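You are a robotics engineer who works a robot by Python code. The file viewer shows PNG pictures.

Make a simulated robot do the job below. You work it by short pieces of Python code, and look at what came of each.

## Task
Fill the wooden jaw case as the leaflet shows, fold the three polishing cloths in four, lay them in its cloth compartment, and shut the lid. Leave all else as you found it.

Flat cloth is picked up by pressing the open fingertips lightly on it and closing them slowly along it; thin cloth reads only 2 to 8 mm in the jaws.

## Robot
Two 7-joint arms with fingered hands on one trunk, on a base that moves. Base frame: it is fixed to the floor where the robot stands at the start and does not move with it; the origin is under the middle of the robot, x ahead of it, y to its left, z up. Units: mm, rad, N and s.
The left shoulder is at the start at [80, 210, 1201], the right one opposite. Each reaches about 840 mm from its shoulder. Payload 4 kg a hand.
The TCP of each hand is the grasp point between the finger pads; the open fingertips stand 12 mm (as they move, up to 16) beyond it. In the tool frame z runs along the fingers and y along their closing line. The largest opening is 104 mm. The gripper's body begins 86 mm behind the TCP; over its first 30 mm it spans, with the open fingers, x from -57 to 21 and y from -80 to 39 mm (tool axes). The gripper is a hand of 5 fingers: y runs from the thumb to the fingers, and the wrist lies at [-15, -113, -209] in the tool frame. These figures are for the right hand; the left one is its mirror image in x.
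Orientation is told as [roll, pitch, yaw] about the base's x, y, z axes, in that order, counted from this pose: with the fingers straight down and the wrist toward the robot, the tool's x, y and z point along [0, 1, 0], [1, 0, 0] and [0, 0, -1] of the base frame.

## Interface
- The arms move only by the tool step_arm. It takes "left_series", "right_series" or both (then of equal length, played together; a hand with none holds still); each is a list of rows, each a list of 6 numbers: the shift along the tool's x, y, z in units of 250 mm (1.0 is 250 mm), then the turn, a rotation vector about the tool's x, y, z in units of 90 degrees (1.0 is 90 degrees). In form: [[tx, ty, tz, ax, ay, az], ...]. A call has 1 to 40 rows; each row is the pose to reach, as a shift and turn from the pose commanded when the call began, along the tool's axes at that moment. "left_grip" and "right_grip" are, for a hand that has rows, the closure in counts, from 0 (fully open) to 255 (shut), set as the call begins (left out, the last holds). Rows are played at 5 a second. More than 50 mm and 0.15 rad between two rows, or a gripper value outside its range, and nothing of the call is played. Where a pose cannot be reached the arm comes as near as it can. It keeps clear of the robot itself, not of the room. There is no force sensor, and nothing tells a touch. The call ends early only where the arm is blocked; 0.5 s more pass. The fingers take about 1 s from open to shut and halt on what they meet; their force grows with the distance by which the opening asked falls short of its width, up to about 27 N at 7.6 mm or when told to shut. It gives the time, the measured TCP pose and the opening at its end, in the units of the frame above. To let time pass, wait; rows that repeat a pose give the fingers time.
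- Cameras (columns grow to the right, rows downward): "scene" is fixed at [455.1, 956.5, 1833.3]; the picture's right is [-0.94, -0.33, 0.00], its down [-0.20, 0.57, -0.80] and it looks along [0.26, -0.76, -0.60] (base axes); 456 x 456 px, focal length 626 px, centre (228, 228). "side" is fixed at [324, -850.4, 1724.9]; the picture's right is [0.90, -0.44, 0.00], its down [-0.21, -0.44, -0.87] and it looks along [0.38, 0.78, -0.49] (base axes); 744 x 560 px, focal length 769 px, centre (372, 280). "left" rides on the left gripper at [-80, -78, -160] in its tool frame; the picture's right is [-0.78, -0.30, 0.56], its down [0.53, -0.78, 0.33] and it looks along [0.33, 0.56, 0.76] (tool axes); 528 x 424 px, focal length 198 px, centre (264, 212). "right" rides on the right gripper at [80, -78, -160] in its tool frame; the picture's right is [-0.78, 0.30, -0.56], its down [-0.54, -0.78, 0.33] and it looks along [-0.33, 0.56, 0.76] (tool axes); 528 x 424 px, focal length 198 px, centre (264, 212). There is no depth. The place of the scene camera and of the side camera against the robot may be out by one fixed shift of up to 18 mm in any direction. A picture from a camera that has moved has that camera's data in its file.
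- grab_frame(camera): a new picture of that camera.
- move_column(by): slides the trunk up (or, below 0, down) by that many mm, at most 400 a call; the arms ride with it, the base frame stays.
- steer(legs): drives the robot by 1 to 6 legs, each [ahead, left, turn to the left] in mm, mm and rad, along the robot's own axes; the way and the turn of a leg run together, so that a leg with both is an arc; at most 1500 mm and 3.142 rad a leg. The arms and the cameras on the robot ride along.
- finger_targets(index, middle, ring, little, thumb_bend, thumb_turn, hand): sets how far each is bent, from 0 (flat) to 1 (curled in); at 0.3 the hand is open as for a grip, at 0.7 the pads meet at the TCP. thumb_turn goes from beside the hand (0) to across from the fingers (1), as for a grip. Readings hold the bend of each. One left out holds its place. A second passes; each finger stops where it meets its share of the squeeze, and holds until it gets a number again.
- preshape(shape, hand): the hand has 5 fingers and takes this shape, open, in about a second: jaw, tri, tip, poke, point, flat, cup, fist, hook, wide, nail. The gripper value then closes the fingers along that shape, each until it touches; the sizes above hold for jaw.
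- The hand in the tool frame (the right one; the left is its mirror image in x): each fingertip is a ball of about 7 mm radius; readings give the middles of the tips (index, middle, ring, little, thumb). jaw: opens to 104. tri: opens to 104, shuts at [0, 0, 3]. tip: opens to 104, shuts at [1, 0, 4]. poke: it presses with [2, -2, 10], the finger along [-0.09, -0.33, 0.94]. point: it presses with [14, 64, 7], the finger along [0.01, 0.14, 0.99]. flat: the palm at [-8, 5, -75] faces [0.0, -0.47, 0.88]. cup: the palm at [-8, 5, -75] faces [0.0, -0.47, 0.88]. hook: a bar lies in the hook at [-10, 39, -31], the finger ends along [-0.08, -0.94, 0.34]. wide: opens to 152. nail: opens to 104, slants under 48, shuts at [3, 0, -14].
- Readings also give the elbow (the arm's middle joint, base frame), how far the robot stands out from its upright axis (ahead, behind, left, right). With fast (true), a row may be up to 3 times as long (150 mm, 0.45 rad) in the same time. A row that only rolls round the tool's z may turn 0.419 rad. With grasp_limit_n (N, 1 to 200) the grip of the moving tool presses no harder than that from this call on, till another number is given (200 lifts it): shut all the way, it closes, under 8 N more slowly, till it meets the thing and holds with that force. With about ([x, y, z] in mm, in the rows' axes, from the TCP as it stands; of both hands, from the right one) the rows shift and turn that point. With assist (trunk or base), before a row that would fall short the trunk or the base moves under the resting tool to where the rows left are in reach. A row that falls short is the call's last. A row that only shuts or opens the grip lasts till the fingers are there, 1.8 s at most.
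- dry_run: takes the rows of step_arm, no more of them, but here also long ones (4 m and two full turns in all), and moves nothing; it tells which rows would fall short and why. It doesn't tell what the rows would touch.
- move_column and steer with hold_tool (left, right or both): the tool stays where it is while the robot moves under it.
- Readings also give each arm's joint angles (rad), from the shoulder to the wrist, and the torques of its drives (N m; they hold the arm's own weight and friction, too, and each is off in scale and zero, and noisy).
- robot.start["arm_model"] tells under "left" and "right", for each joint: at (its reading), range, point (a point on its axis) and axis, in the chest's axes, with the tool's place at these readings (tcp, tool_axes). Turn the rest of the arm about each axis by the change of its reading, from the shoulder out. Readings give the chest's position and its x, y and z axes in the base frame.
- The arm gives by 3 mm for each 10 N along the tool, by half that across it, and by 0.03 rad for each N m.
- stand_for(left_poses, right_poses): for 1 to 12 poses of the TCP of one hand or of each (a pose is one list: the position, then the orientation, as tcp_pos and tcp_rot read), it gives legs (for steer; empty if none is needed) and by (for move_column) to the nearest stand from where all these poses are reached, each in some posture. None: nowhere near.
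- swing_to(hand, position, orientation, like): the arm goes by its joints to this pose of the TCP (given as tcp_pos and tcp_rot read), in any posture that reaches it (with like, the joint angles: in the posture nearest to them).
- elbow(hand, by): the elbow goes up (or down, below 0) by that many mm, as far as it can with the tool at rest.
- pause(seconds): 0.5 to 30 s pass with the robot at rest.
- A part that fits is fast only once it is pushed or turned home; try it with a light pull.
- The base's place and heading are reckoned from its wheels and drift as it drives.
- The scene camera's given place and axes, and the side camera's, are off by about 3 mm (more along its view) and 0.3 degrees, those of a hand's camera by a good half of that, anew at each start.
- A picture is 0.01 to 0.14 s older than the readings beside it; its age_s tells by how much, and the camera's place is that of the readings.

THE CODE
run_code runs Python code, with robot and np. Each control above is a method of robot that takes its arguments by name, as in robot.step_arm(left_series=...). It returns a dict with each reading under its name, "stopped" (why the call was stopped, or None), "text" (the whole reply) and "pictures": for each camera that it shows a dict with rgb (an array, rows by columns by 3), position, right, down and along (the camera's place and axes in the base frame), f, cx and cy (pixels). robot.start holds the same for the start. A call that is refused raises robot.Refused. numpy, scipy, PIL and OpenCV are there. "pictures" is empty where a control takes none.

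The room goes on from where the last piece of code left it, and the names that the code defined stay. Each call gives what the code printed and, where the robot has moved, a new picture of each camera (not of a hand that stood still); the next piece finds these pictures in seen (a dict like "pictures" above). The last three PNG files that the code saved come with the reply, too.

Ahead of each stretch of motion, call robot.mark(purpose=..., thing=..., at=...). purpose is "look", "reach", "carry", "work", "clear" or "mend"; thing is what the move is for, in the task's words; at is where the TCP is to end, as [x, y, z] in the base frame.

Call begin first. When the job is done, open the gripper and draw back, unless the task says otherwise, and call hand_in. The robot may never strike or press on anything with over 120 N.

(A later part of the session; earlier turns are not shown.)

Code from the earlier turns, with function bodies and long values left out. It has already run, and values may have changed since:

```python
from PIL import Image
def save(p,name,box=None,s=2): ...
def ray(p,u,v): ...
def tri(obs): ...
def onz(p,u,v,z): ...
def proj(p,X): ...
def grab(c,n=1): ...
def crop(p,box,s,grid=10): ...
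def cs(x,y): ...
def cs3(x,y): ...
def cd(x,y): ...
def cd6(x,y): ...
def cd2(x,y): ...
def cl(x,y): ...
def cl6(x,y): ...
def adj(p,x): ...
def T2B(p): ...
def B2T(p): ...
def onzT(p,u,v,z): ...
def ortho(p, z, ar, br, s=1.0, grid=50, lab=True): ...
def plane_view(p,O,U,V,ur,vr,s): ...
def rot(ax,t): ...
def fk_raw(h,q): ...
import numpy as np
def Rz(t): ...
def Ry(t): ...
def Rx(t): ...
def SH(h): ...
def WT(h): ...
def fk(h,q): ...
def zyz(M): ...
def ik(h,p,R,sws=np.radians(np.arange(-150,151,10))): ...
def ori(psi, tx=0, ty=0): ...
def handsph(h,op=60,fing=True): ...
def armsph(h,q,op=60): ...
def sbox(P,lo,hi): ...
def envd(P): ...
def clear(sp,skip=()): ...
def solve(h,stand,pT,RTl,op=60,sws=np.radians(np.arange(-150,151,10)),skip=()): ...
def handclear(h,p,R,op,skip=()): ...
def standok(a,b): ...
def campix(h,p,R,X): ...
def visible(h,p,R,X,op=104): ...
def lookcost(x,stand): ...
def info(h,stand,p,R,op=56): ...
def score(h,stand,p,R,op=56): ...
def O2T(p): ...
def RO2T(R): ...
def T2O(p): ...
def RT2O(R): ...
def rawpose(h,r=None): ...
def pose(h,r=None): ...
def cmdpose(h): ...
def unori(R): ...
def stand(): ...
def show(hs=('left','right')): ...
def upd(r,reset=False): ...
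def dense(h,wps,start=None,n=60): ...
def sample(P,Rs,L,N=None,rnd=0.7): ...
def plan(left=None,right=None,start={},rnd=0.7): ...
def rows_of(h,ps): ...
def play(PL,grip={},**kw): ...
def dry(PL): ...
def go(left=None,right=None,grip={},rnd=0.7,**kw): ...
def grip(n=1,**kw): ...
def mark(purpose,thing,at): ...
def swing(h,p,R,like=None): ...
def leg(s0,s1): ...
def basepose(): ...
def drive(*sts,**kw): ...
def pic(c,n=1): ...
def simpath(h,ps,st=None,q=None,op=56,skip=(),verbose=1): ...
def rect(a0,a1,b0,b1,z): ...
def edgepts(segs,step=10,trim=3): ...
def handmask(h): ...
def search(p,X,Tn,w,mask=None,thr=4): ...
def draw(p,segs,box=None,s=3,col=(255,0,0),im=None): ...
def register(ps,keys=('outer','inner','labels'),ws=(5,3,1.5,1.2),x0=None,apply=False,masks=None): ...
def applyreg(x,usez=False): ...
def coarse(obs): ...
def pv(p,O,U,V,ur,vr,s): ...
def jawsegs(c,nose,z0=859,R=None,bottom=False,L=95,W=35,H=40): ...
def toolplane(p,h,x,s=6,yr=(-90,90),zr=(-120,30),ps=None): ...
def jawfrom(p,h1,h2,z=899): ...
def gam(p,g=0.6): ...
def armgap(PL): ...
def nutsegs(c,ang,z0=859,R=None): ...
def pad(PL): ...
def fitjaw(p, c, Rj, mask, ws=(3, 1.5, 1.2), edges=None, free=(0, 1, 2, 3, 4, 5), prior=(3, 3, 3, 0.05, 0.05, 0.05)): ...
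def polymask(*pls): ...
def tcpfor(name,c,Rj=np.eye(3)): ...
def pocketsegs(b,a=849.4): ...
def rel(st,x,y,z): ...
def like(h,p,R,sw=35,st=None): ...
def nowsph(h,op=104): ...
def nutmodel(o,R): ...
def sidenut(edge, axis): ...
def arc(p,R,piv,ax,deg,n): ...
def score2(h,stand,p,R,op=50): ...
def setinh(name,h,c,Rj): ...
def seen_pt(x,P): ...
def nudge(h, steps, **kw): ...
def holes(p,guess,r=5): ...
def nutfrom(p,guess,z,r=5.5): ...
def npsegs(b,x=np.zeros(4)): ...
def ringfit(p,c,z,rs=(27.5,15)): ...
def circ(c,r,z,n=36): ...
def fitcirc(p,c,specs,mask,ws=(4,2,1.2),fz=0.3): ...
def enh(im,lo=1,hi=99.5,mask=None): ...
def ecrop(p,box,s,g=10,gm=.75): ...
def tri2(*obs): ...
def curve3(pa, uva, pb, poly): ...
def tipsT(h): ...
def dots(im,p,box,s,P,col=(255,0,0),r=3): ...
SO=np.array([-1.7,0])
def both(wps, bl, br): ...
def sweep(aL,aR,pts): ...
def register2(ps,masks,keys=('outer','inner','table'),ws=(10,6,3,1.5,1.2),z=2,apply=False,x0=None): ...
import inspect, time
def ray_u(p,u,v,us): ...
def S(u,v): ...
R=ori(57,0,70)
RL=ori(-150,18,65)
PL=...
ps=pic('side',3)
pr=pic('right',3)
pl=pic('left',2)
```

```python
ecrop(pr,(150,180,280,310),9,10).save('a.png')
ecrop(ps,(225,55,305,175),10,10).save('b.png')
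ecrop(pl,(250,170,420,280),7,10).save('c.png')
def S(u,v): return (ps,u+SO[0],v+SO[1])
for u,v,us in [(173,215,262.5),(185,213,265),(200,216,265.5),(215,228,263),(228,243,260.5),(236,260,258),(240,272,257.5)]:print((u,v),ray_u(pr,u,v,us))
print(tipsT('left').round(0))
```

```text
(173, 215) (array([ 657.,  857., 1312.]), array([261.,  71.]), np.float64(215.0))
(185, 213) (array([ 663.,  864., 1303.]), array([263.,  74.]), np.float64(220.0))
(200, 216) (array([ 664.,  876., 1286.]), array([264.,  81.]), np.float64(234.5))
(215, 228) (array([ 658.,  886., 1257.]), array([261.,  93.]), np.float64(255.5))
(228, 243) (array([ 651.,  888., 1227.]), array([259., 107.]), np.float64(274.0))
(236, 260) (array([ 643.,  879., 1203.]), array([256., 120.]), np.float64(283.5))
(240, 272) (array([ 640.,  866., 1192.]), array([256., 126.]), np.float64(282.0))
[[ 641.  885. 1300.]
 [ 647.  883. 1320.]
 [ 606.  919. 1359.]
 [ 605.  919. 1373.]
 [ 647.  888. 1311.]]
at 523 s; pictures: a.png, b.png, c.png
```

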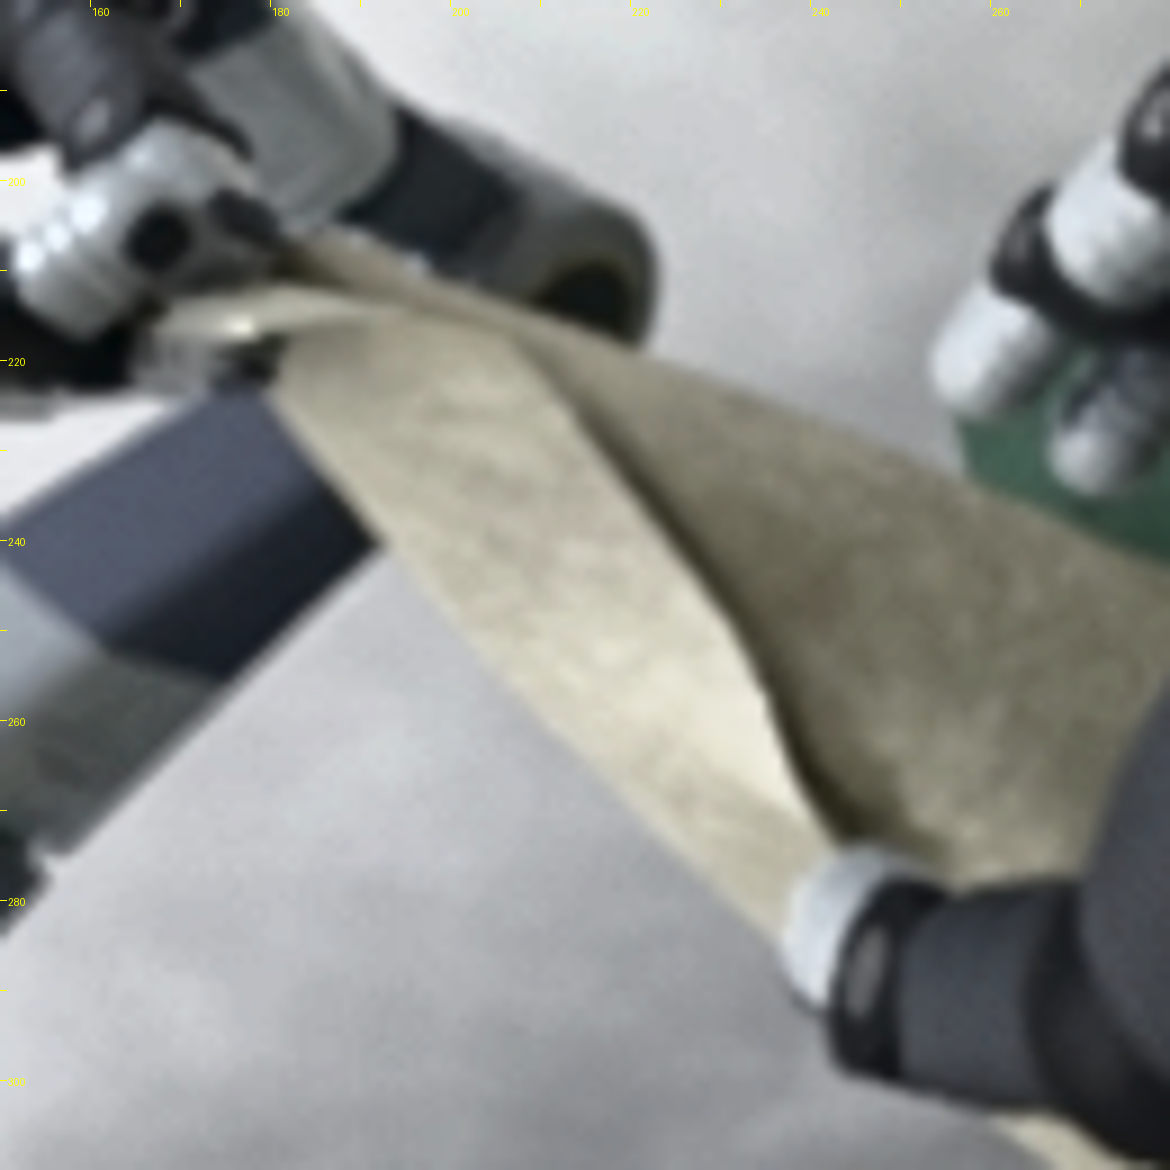

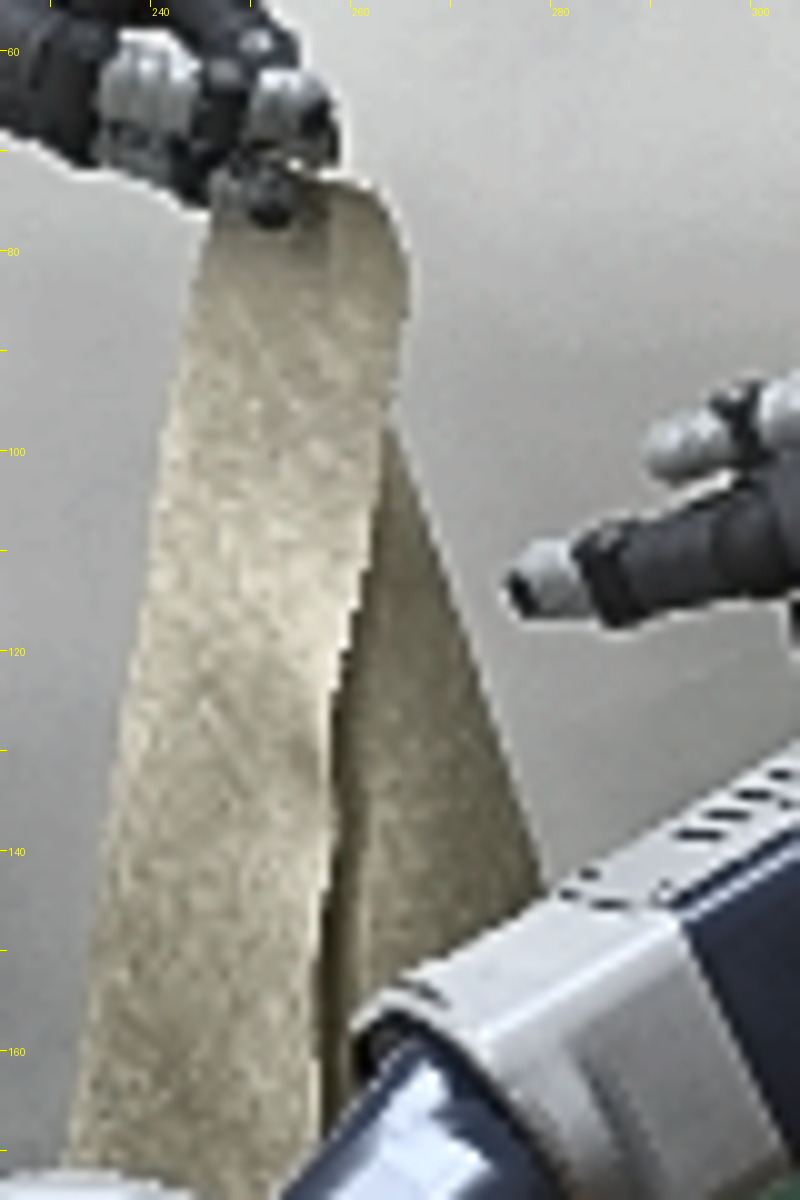

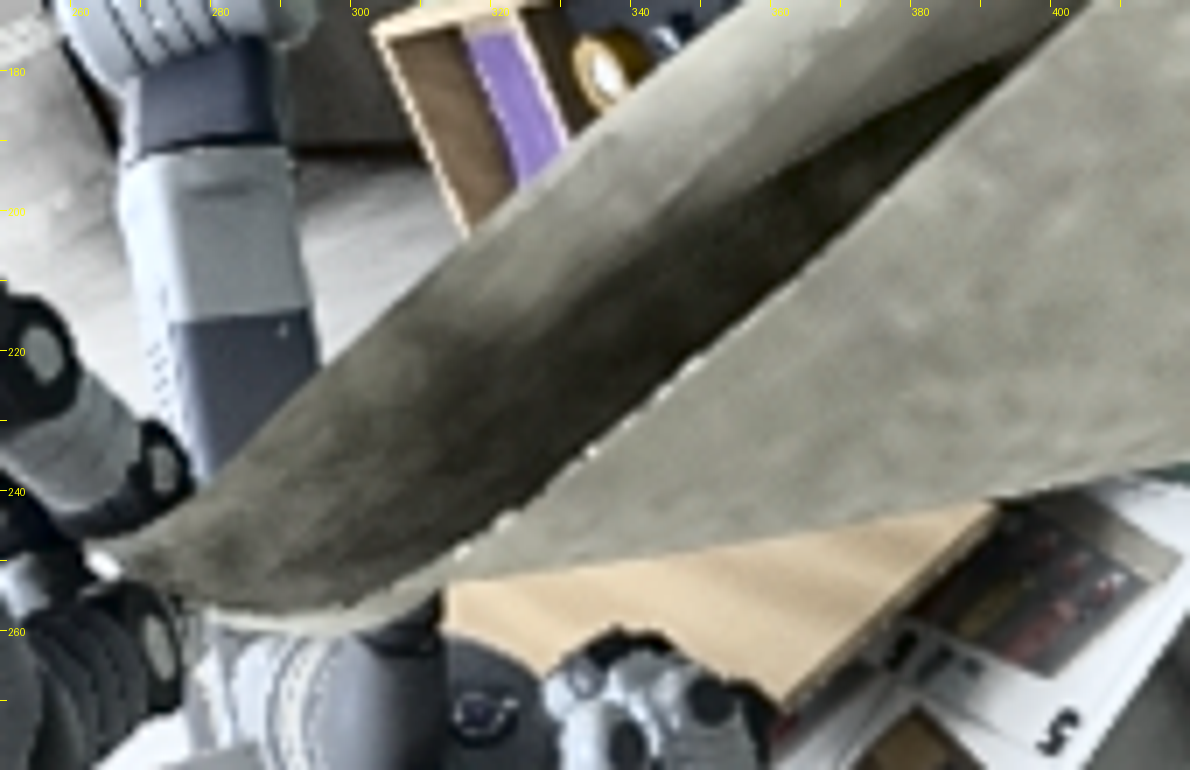

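```python
R=ori(60,0,75)
PL=plan(right=[((680,860,1272),R,.25),((647,876,1273),R,.14),((640,876,1240),R,.14),((627,865,1190),R,.2)])
simpath('right',PL['right'],op=22);print(armgap(PL))
play(PL,{'right':198});show()
time.sleep(2)
ps=pic('side',3);pr=pic('right',3);pl=pic('left',2)
ecrop(pr,(150,130,340,320),6,10).save('a.png')
ecrop(ps,(215,55,305,175),10,10).save('b.png')
ecrop(pl,(250,60,528,290),4,20).save('c.png')
```

```text
right rows 24 clear (163.1, 'case', 35, 23) margin (0.42, 5, 4) end sw 57 [ 0.4   1.28 -1.07  1.2   2.37 -1.39  0.23]
[82, 72, 61, 50, 39, 30, 26, 22, 20, 18, 17, 17, 21, 27, 32, 38, 43, 51, 58, 66, 74, 82, 88, 90]
right joints allow a turn about the tool's z of: [1.745, -1.396]
t 528.4 stopped None stand [ 197.6  813.2    0.7 1220.1]
left [ 639.6  882.8 1309.6] [-152.9   16.3   65.2] open 0.1 tri q [0.651, 1.436, -0.538, 1.646, 2.033, -1.536, -1.733] elb [ 499. 1216. 1163.]
right [ 626.5  867.2 1191.1] [59.8  0.  75.2] open 23.6 tri q [0.393, 1.255, -1.025, 1.211, 2.334, -1.405, 0.253] elb [ 532.  482. 1117.]
at 532 s; pictures: scene, right, side, a.png, b.png, c.png
```

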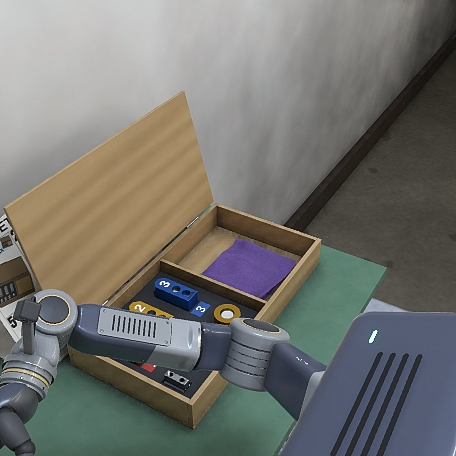

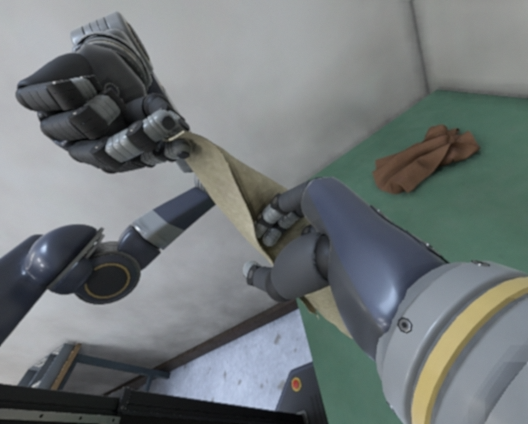

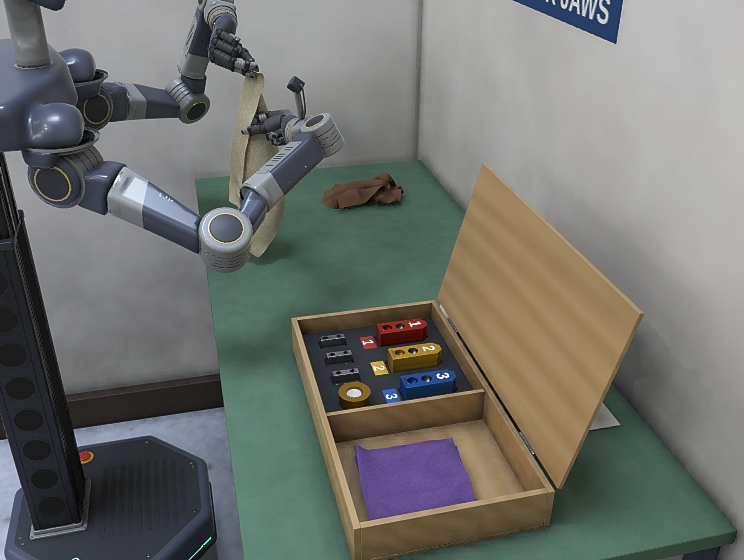

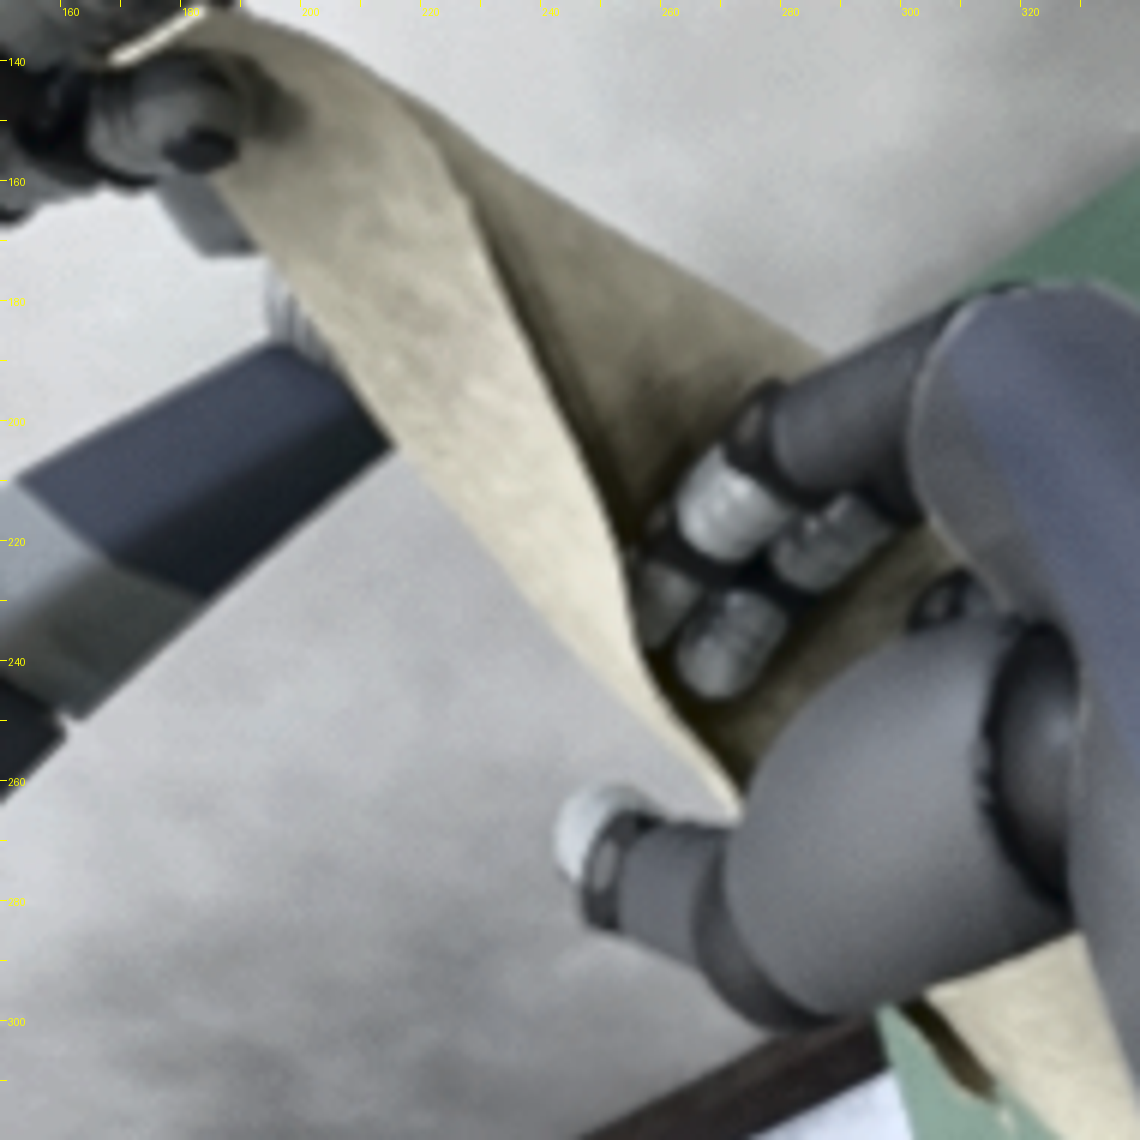

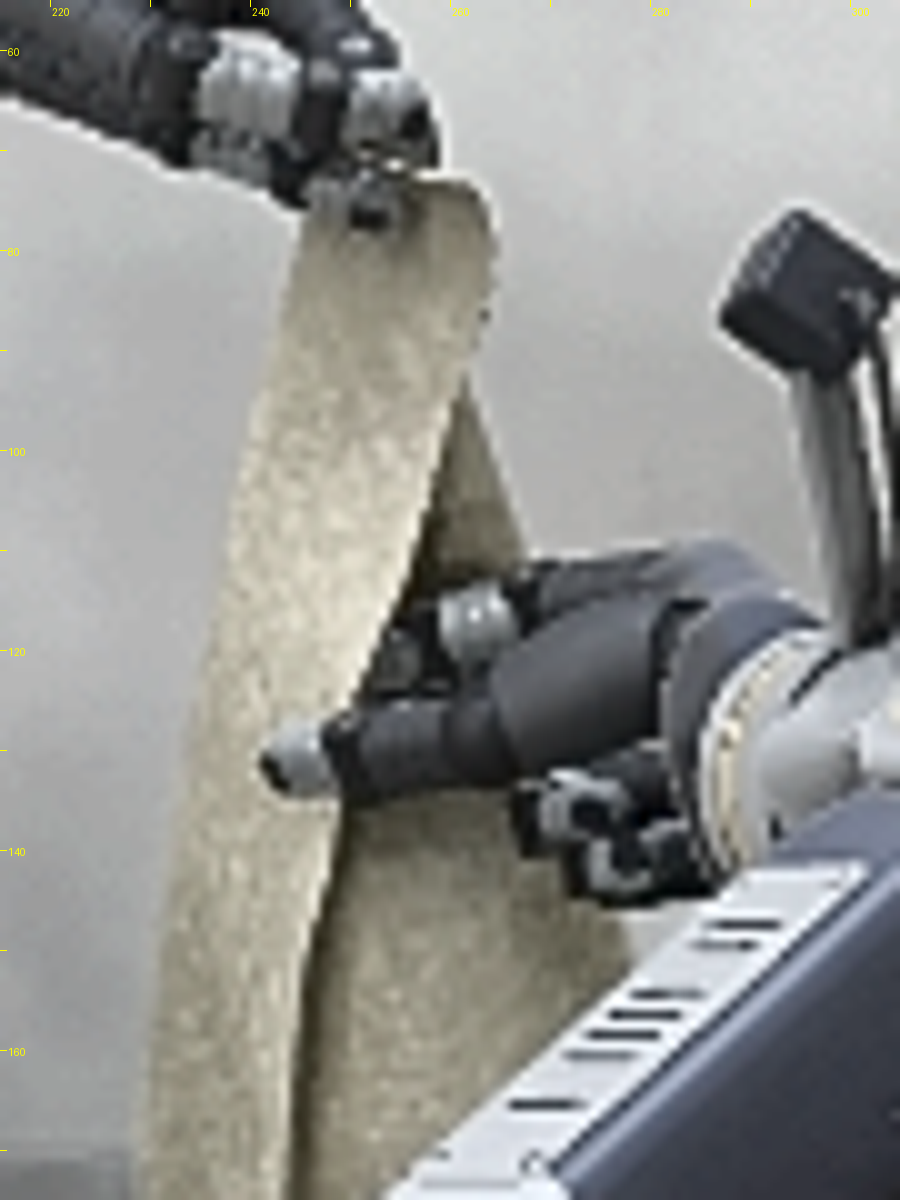

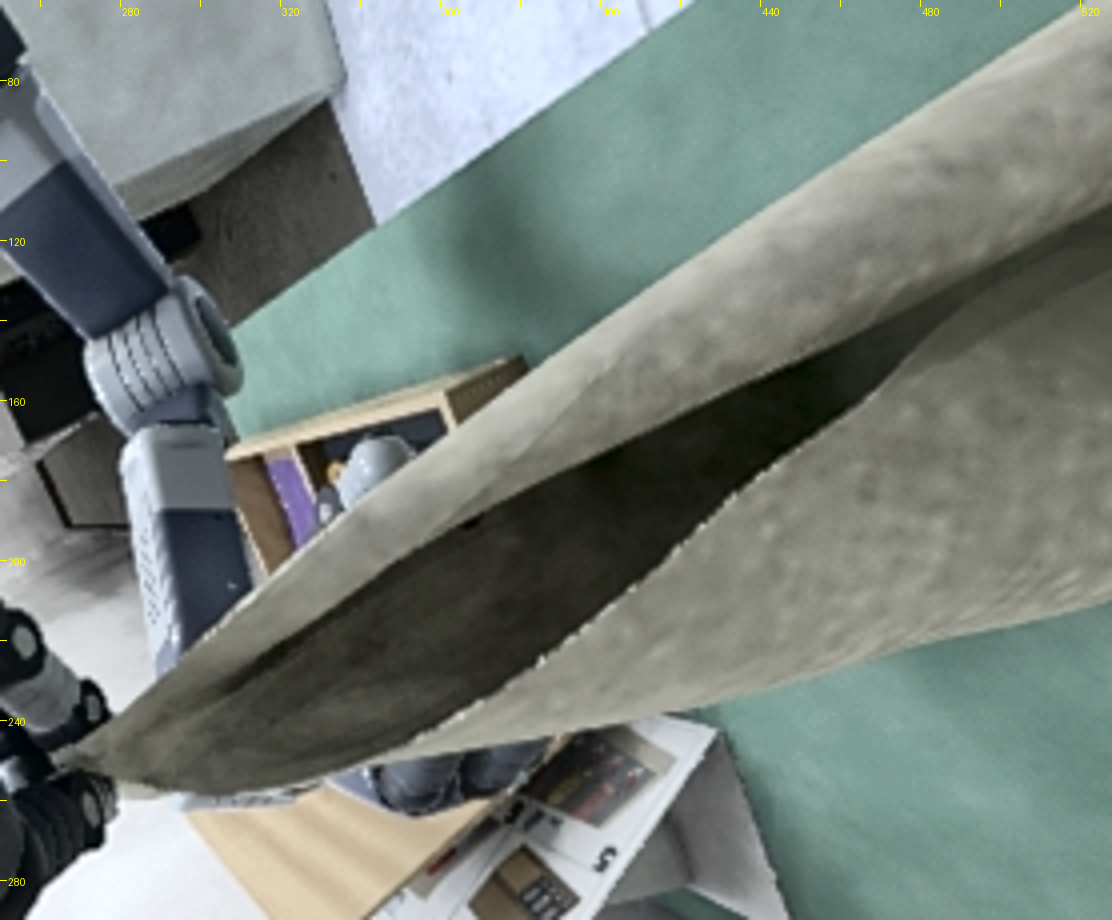

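```python
ps=pic('side',3);pr=pic('right',3)
def S(u,v): return (ps,u+SO[0],v+SO[1])
ecrop(pr,(270,270,380,360),10,10).save('a.png')
ecrop(ps,(205,140,305,270),9,10).save('b.png')
p,R=pose('right')
for u,v,us in [(232,175,260.5),(247,205,256),(255,232,251.5),(260,248,249),(272,264,245),(299,299,243),(312,313,243)]:
    x=ray_u(pr,u,v,us);print((u,v),x,((x[0]-p)@R).round(0))
print(tipsT('right').round(0),proj(ps,T2B(tipsT('right'))).round(1))
```

```text
(232, 175) (array([ 653.,  881., 1261.]), array([259.,  93.]), np.float64(166.5)) [ 64.  25. -33.]
(247, 205) (array([ 641.,  885., 1228.]), array([254., 107.]), np.float64(185.5)) [ 35.  23. -13.]
(255, 232) (array([ 629.,  878., 1202.]), array([250., 120.]), np.float64(197.5)) [11. 11.  0.]
(260, 248) (array([ 621.,  873., 1186.]), array([247., 129.]), np.float64(205.5)) [-3.  2.  9.]
(272, 264) (array([ 611.,  881., 1149.]), array([243., 144.]), np.float64(239.0)) [-36.   4.  30.]
(299, 299) (array([ 599.,  872., 1075.]), array([241., 178.]), np.float64(293.5)) [-106.  -10.   55.]
(312, 313) (array([ 596.,  868., 1035.]), array([241., 195.]), np.float64(325.5)) [-144.  -15.   66.]
[[ 631.  886. 1198.]
 [ 635.  885. 1182.]
 [ 674.  831. 1181.]
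 [ 682.  825. 1171.]
 [ 614.  852. 1191.]] [[250.8 121. ]
 [253.  128.4]
 [274.2 135.3]
 [278.6 140.2]
 [244.8 129.9]]
at 532 s; pictures: a.png, b.png
```

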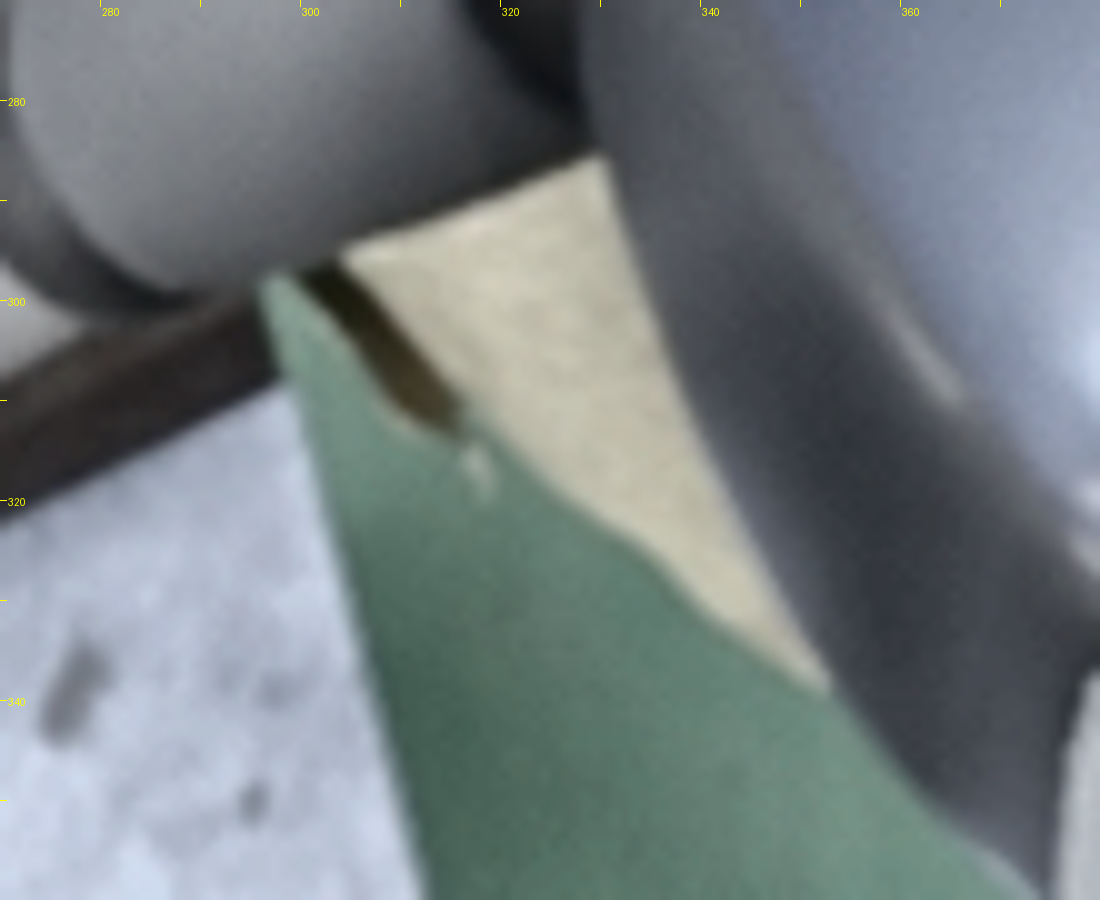

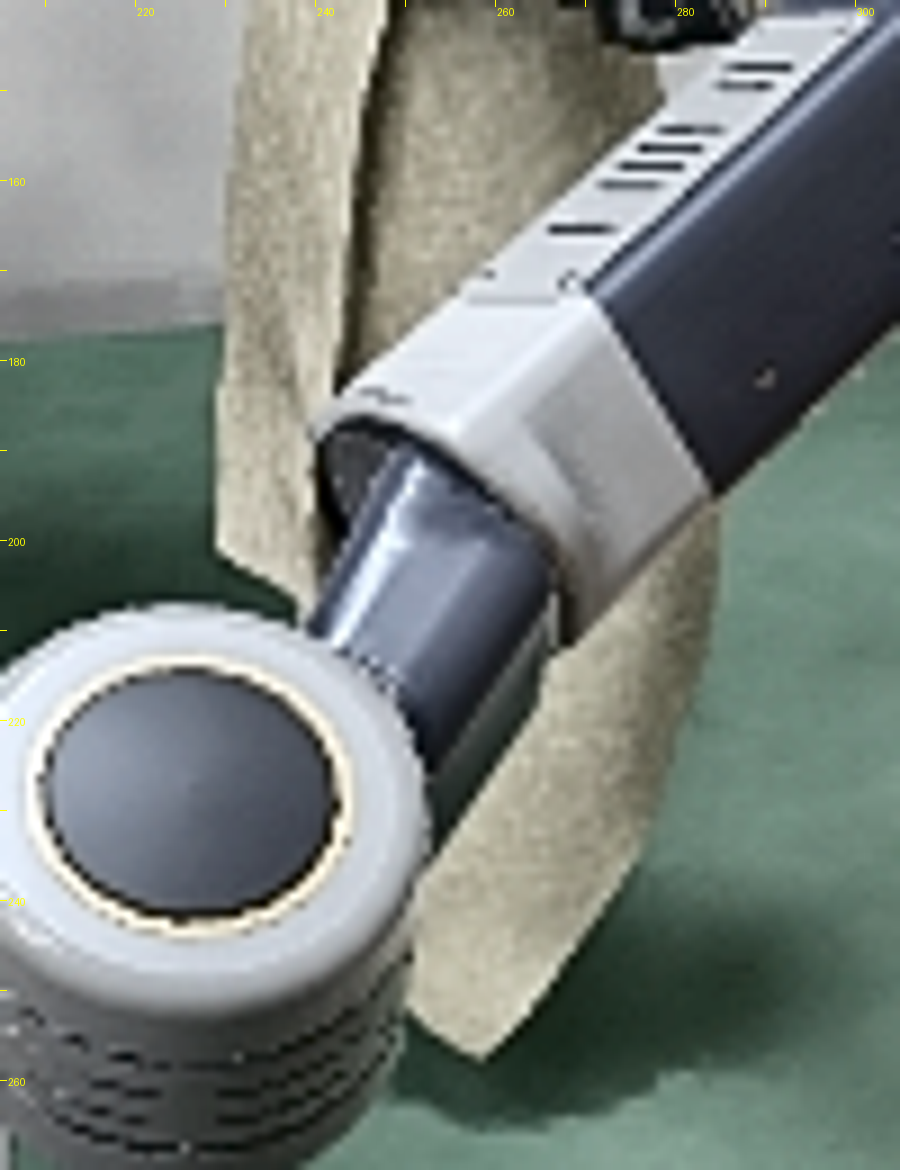

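```python
R=ori(60,0,73)
go(right=[((619,861,1160),R,.2),((607,855,1080),R,.25)],grip={'right':168})
time.sleep(3)
ps=pic('side',3);pr=pic('right',3)
def S(u,v): return (ps,u+SO[0],v+SO[1])
ecrop(pr,(170,130,370,350),6,10).save('a.png')
im=ecrop(ps,(205,100,305,230),9,10);dots(im,ps,np.array([205,100,305,230]),9,tipsT('right')[[0,1,4]]).save('b.png')
print(tipsT('right').round(0))
```

```text
right joints allow a turn about the tool's z of: [2.094, -1.222]
t 534.7 stopped None stand [ 197.6  813.2    0.7 1219.8]
right [ 606.1  854.2 1080.9] [61.3 -1.  73.1] open 35.5 tri q [0.485, 1.037, -1.15, 1.272, 2.224, -1.388, 0.054] elb [ 494.  473. 1062.]
[[ 612.  877. 1088.]
 [ 617.  877. 1071.]
 [ 654.  819. 1073.]
 [ 663.  812. 1064.]
 [ 590.  833. 1079.]]
at 536 s; pictures: scene, right, side, a.png, b.png
```

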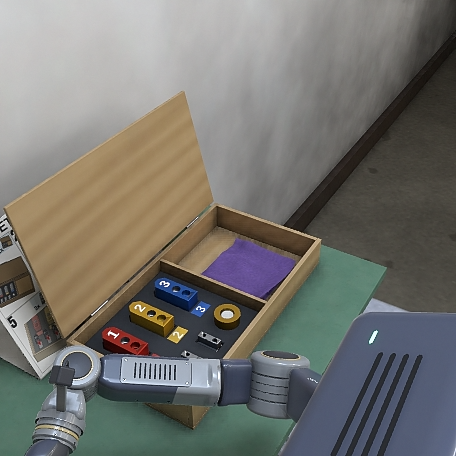

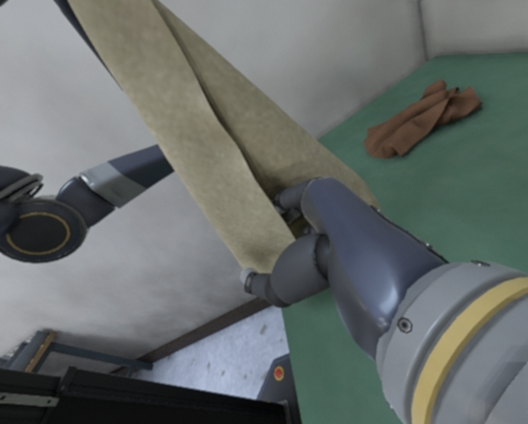

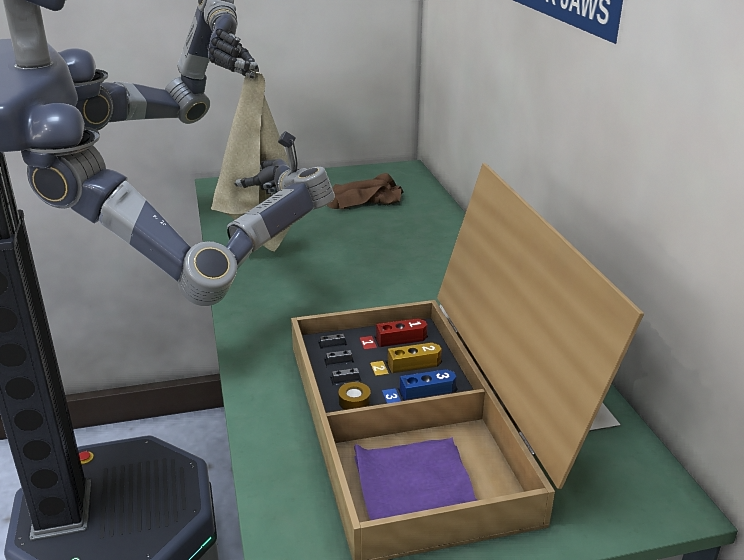

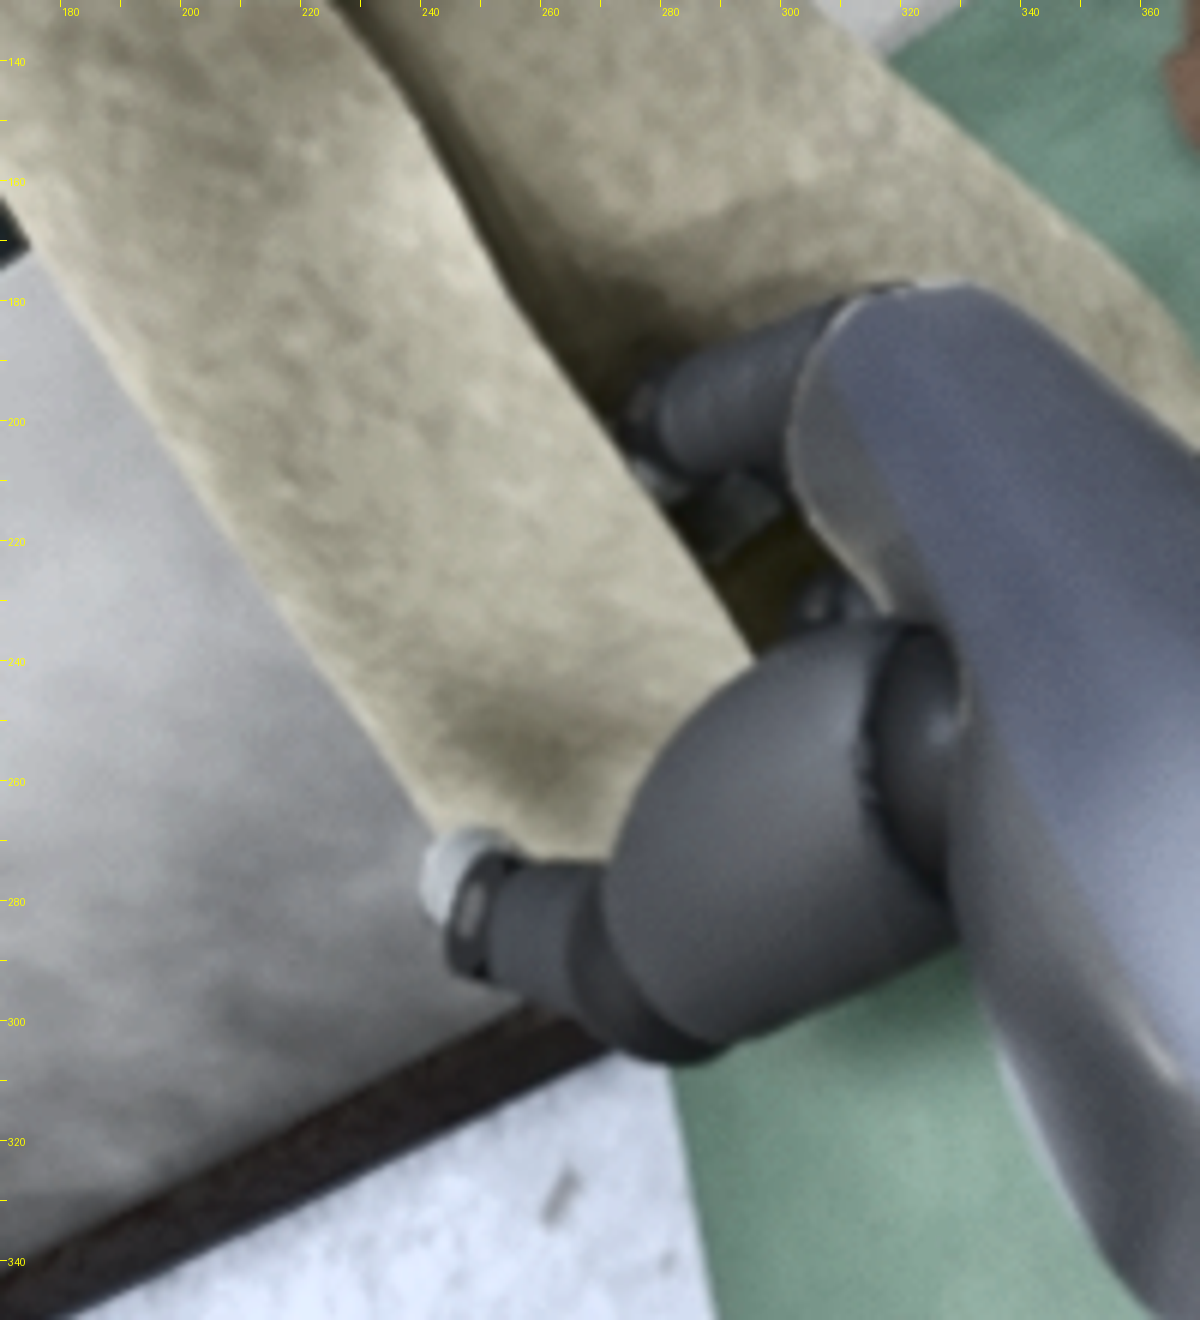

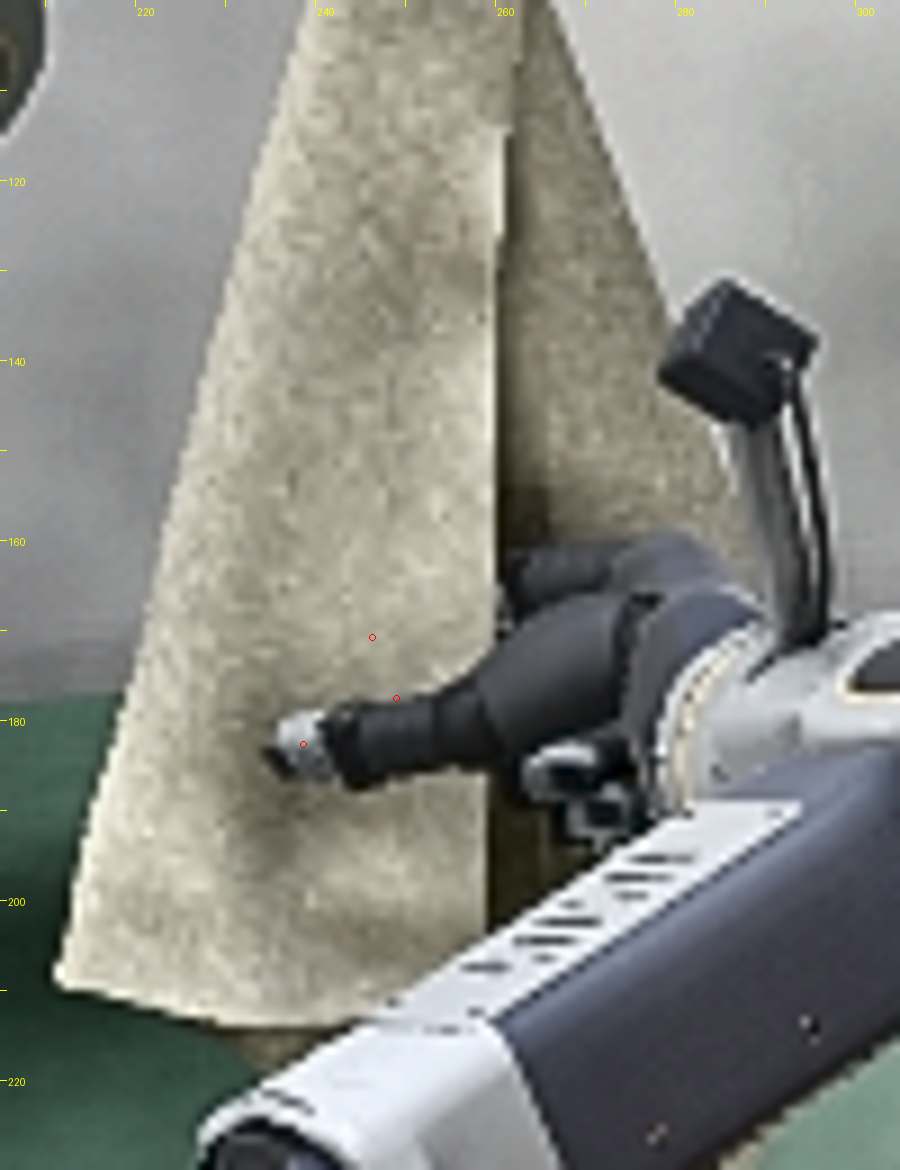

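```python
p,R=pose('right')
for u,v,us in [(225,130,260.3),(255,180,260),(275,208,259.8),(295,240,259.5)]:
    x=ray_u(pr,u,v,us);print((u,v),x,((x[0]-p)@R).round(0))
for z in (990,995,1000,1005):print(z,onzT(ps,245+SO[0],213.7,z),onzT(ps,259+SO[0],213,z),onzT(ps,211+SO[0],208.5,z))
```

```text
(225, 130) (array([ 647.,  886., 1178.]), array([259., 130.]), np.float64(168.5)) [ 87.  48. -47.]
(255, 180) (array([ 642.,  874., 1134.]), array([258., 151.]), np.float64(170.5)) [ 44.  35. -36.]
(275, 208) (array([ 639.,  872., 1100.]), array([258., 166.]), np.float64(187.0)) [ 12.  32. -24.]
(295, 240) (array([ 634.,  864., 1058.]), array([258., 185.]), np.float64(208.0)) [-28.  22. -12.]
990 [596.7 865.7 990. ] [628.2 862.1 990. ] [523.3 913.4 990. ]
995 [595.9 854.5 995. ] [627.2 851.  995. ] [523.1 901.9 995. ]
1000 [ 595.2  843.3 1000. ] [ 626.2  839.7 1000. ] [ 522.9  890.3 1000. ]
1005 [ 594.5  832.2 1005. ] [ 625.3  828.6 1005. ] [ 522.6  878.8 1005. ]
at 536 s; pictures: none, as the robot has not moved
```

```python
R=ori(66,0,73)
mark('reach','cream polishing cloth, second corner',(617,853,1010))
go(right=[((617,853,1010),R,.25)],grip={'right':178})
time.sleep(3)
ps=pic('side',3);pr=pic('right',3)
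def S(u,v): return (ps,u+SO[0],v+SO[1])
ecrop(pr,(170,130,370,350),6,10).save('a.png')
im=ecrop(ps,(205,150,305,240),11,10);dots(im,ps,np.array([205,150,305,240]),11,tipsT('right')[[0,1,4]]).save('b.png')
print(tipsT('right').round(0))
```

```text
right joints allow a turn about the tool's z of: [2.094, -0.873]
t 537.8 stopped None stand [ 197.7  813.3    0.7 1220.4]
right [ 615.8  853.6 1011.1] [66.6 -0.6 73.5] open 32.1 tri q [0.365, 0.995, -1.169, 1.0, 2.224, -1.52, -0.19] elb [ 501.  498. 1051.]
[[ 619.  878. 1018.]
 [ 623.  874. 1001.]
 [ 667.  823. 1003.]
 [ 677.  818.  994.]
 [ 603.  832. 1010.]]
at 538 s; pictures: scene, right, side, a.png, b.png
```

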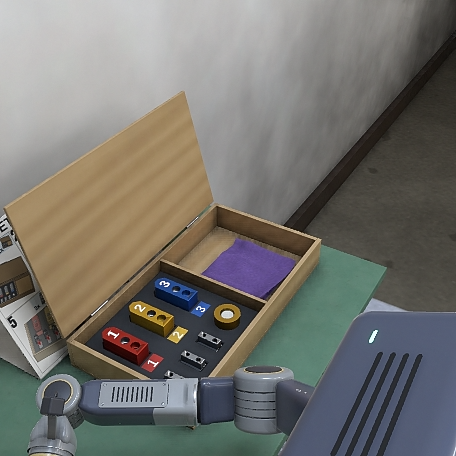

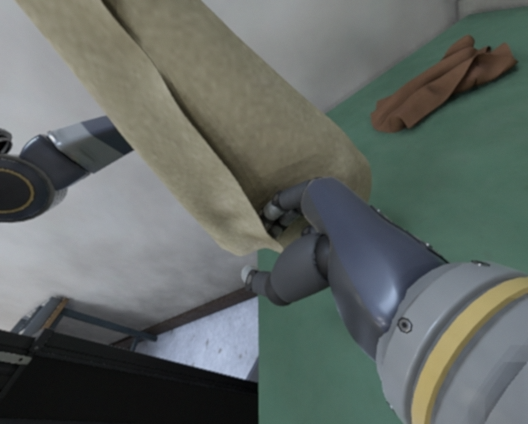

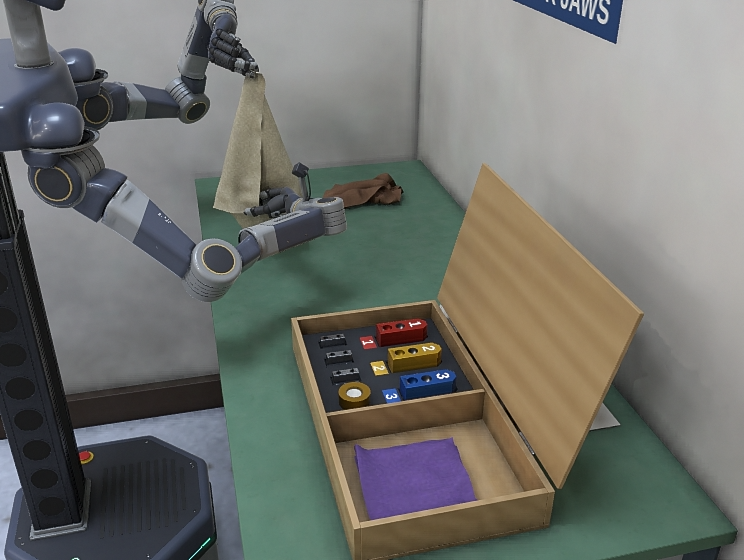

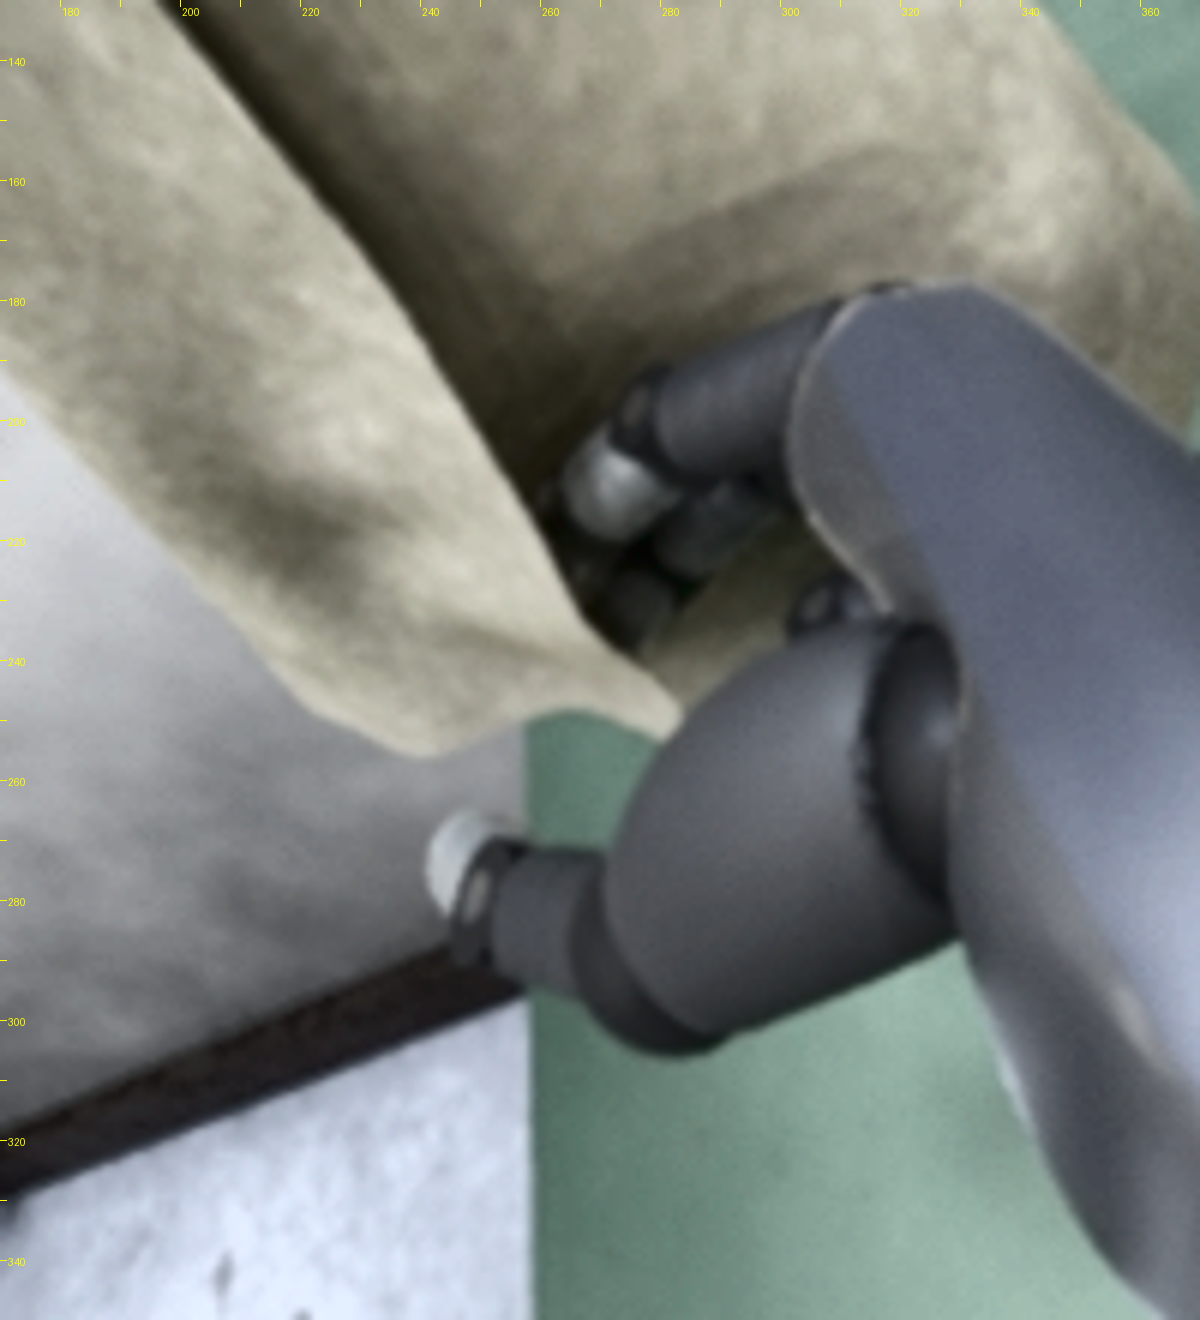

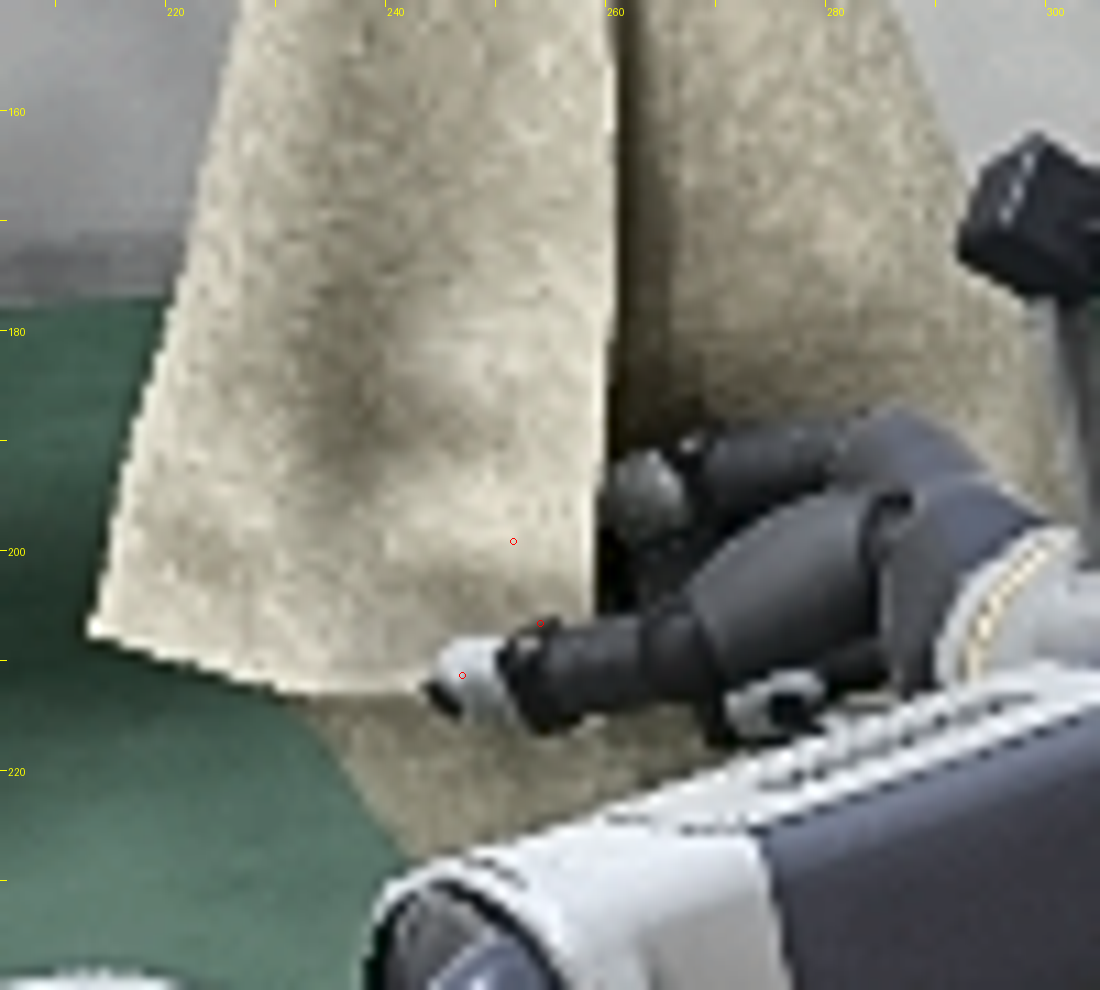

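```python
grip(right=255,n=3,grasp_limit_n=200)
ps=pic('side',2);pr=pic('right',2)
ecrop(pr,(170,130,370,350),5,10).save('a.png')
im=ecrop(ps,(205,150,305,240),10,10);dots(im,ps,np.array([205,150,305,240]),10,tipsT('right')[[0,1,4]]).save('b.png')
print(tipsT('right').round(0))
```

```text
right joints allow a turn about the tool's z of: [2.094, -0.873]
t 540.4 stopped None stand [ 197.6  813.3    0.7 1220.4]
right [ 615.8  853.5 1011.5] [66.5 -0.6 73.2] open 0.0 tri q [0.367, 0.997, -1.169, 1.002, 2.224, -1.518, -0.188] elb [ 501.  498. 1051.]
[[ 610.  858. 1019.]
 [ 616.  853. 1001.]
 [ 672.  820. 1004.]
 [ 680.  817.  996.]
 [ 612.  852. 1011.]]
at 542 s; pictures: scene, right, side, a.png, b.png
```

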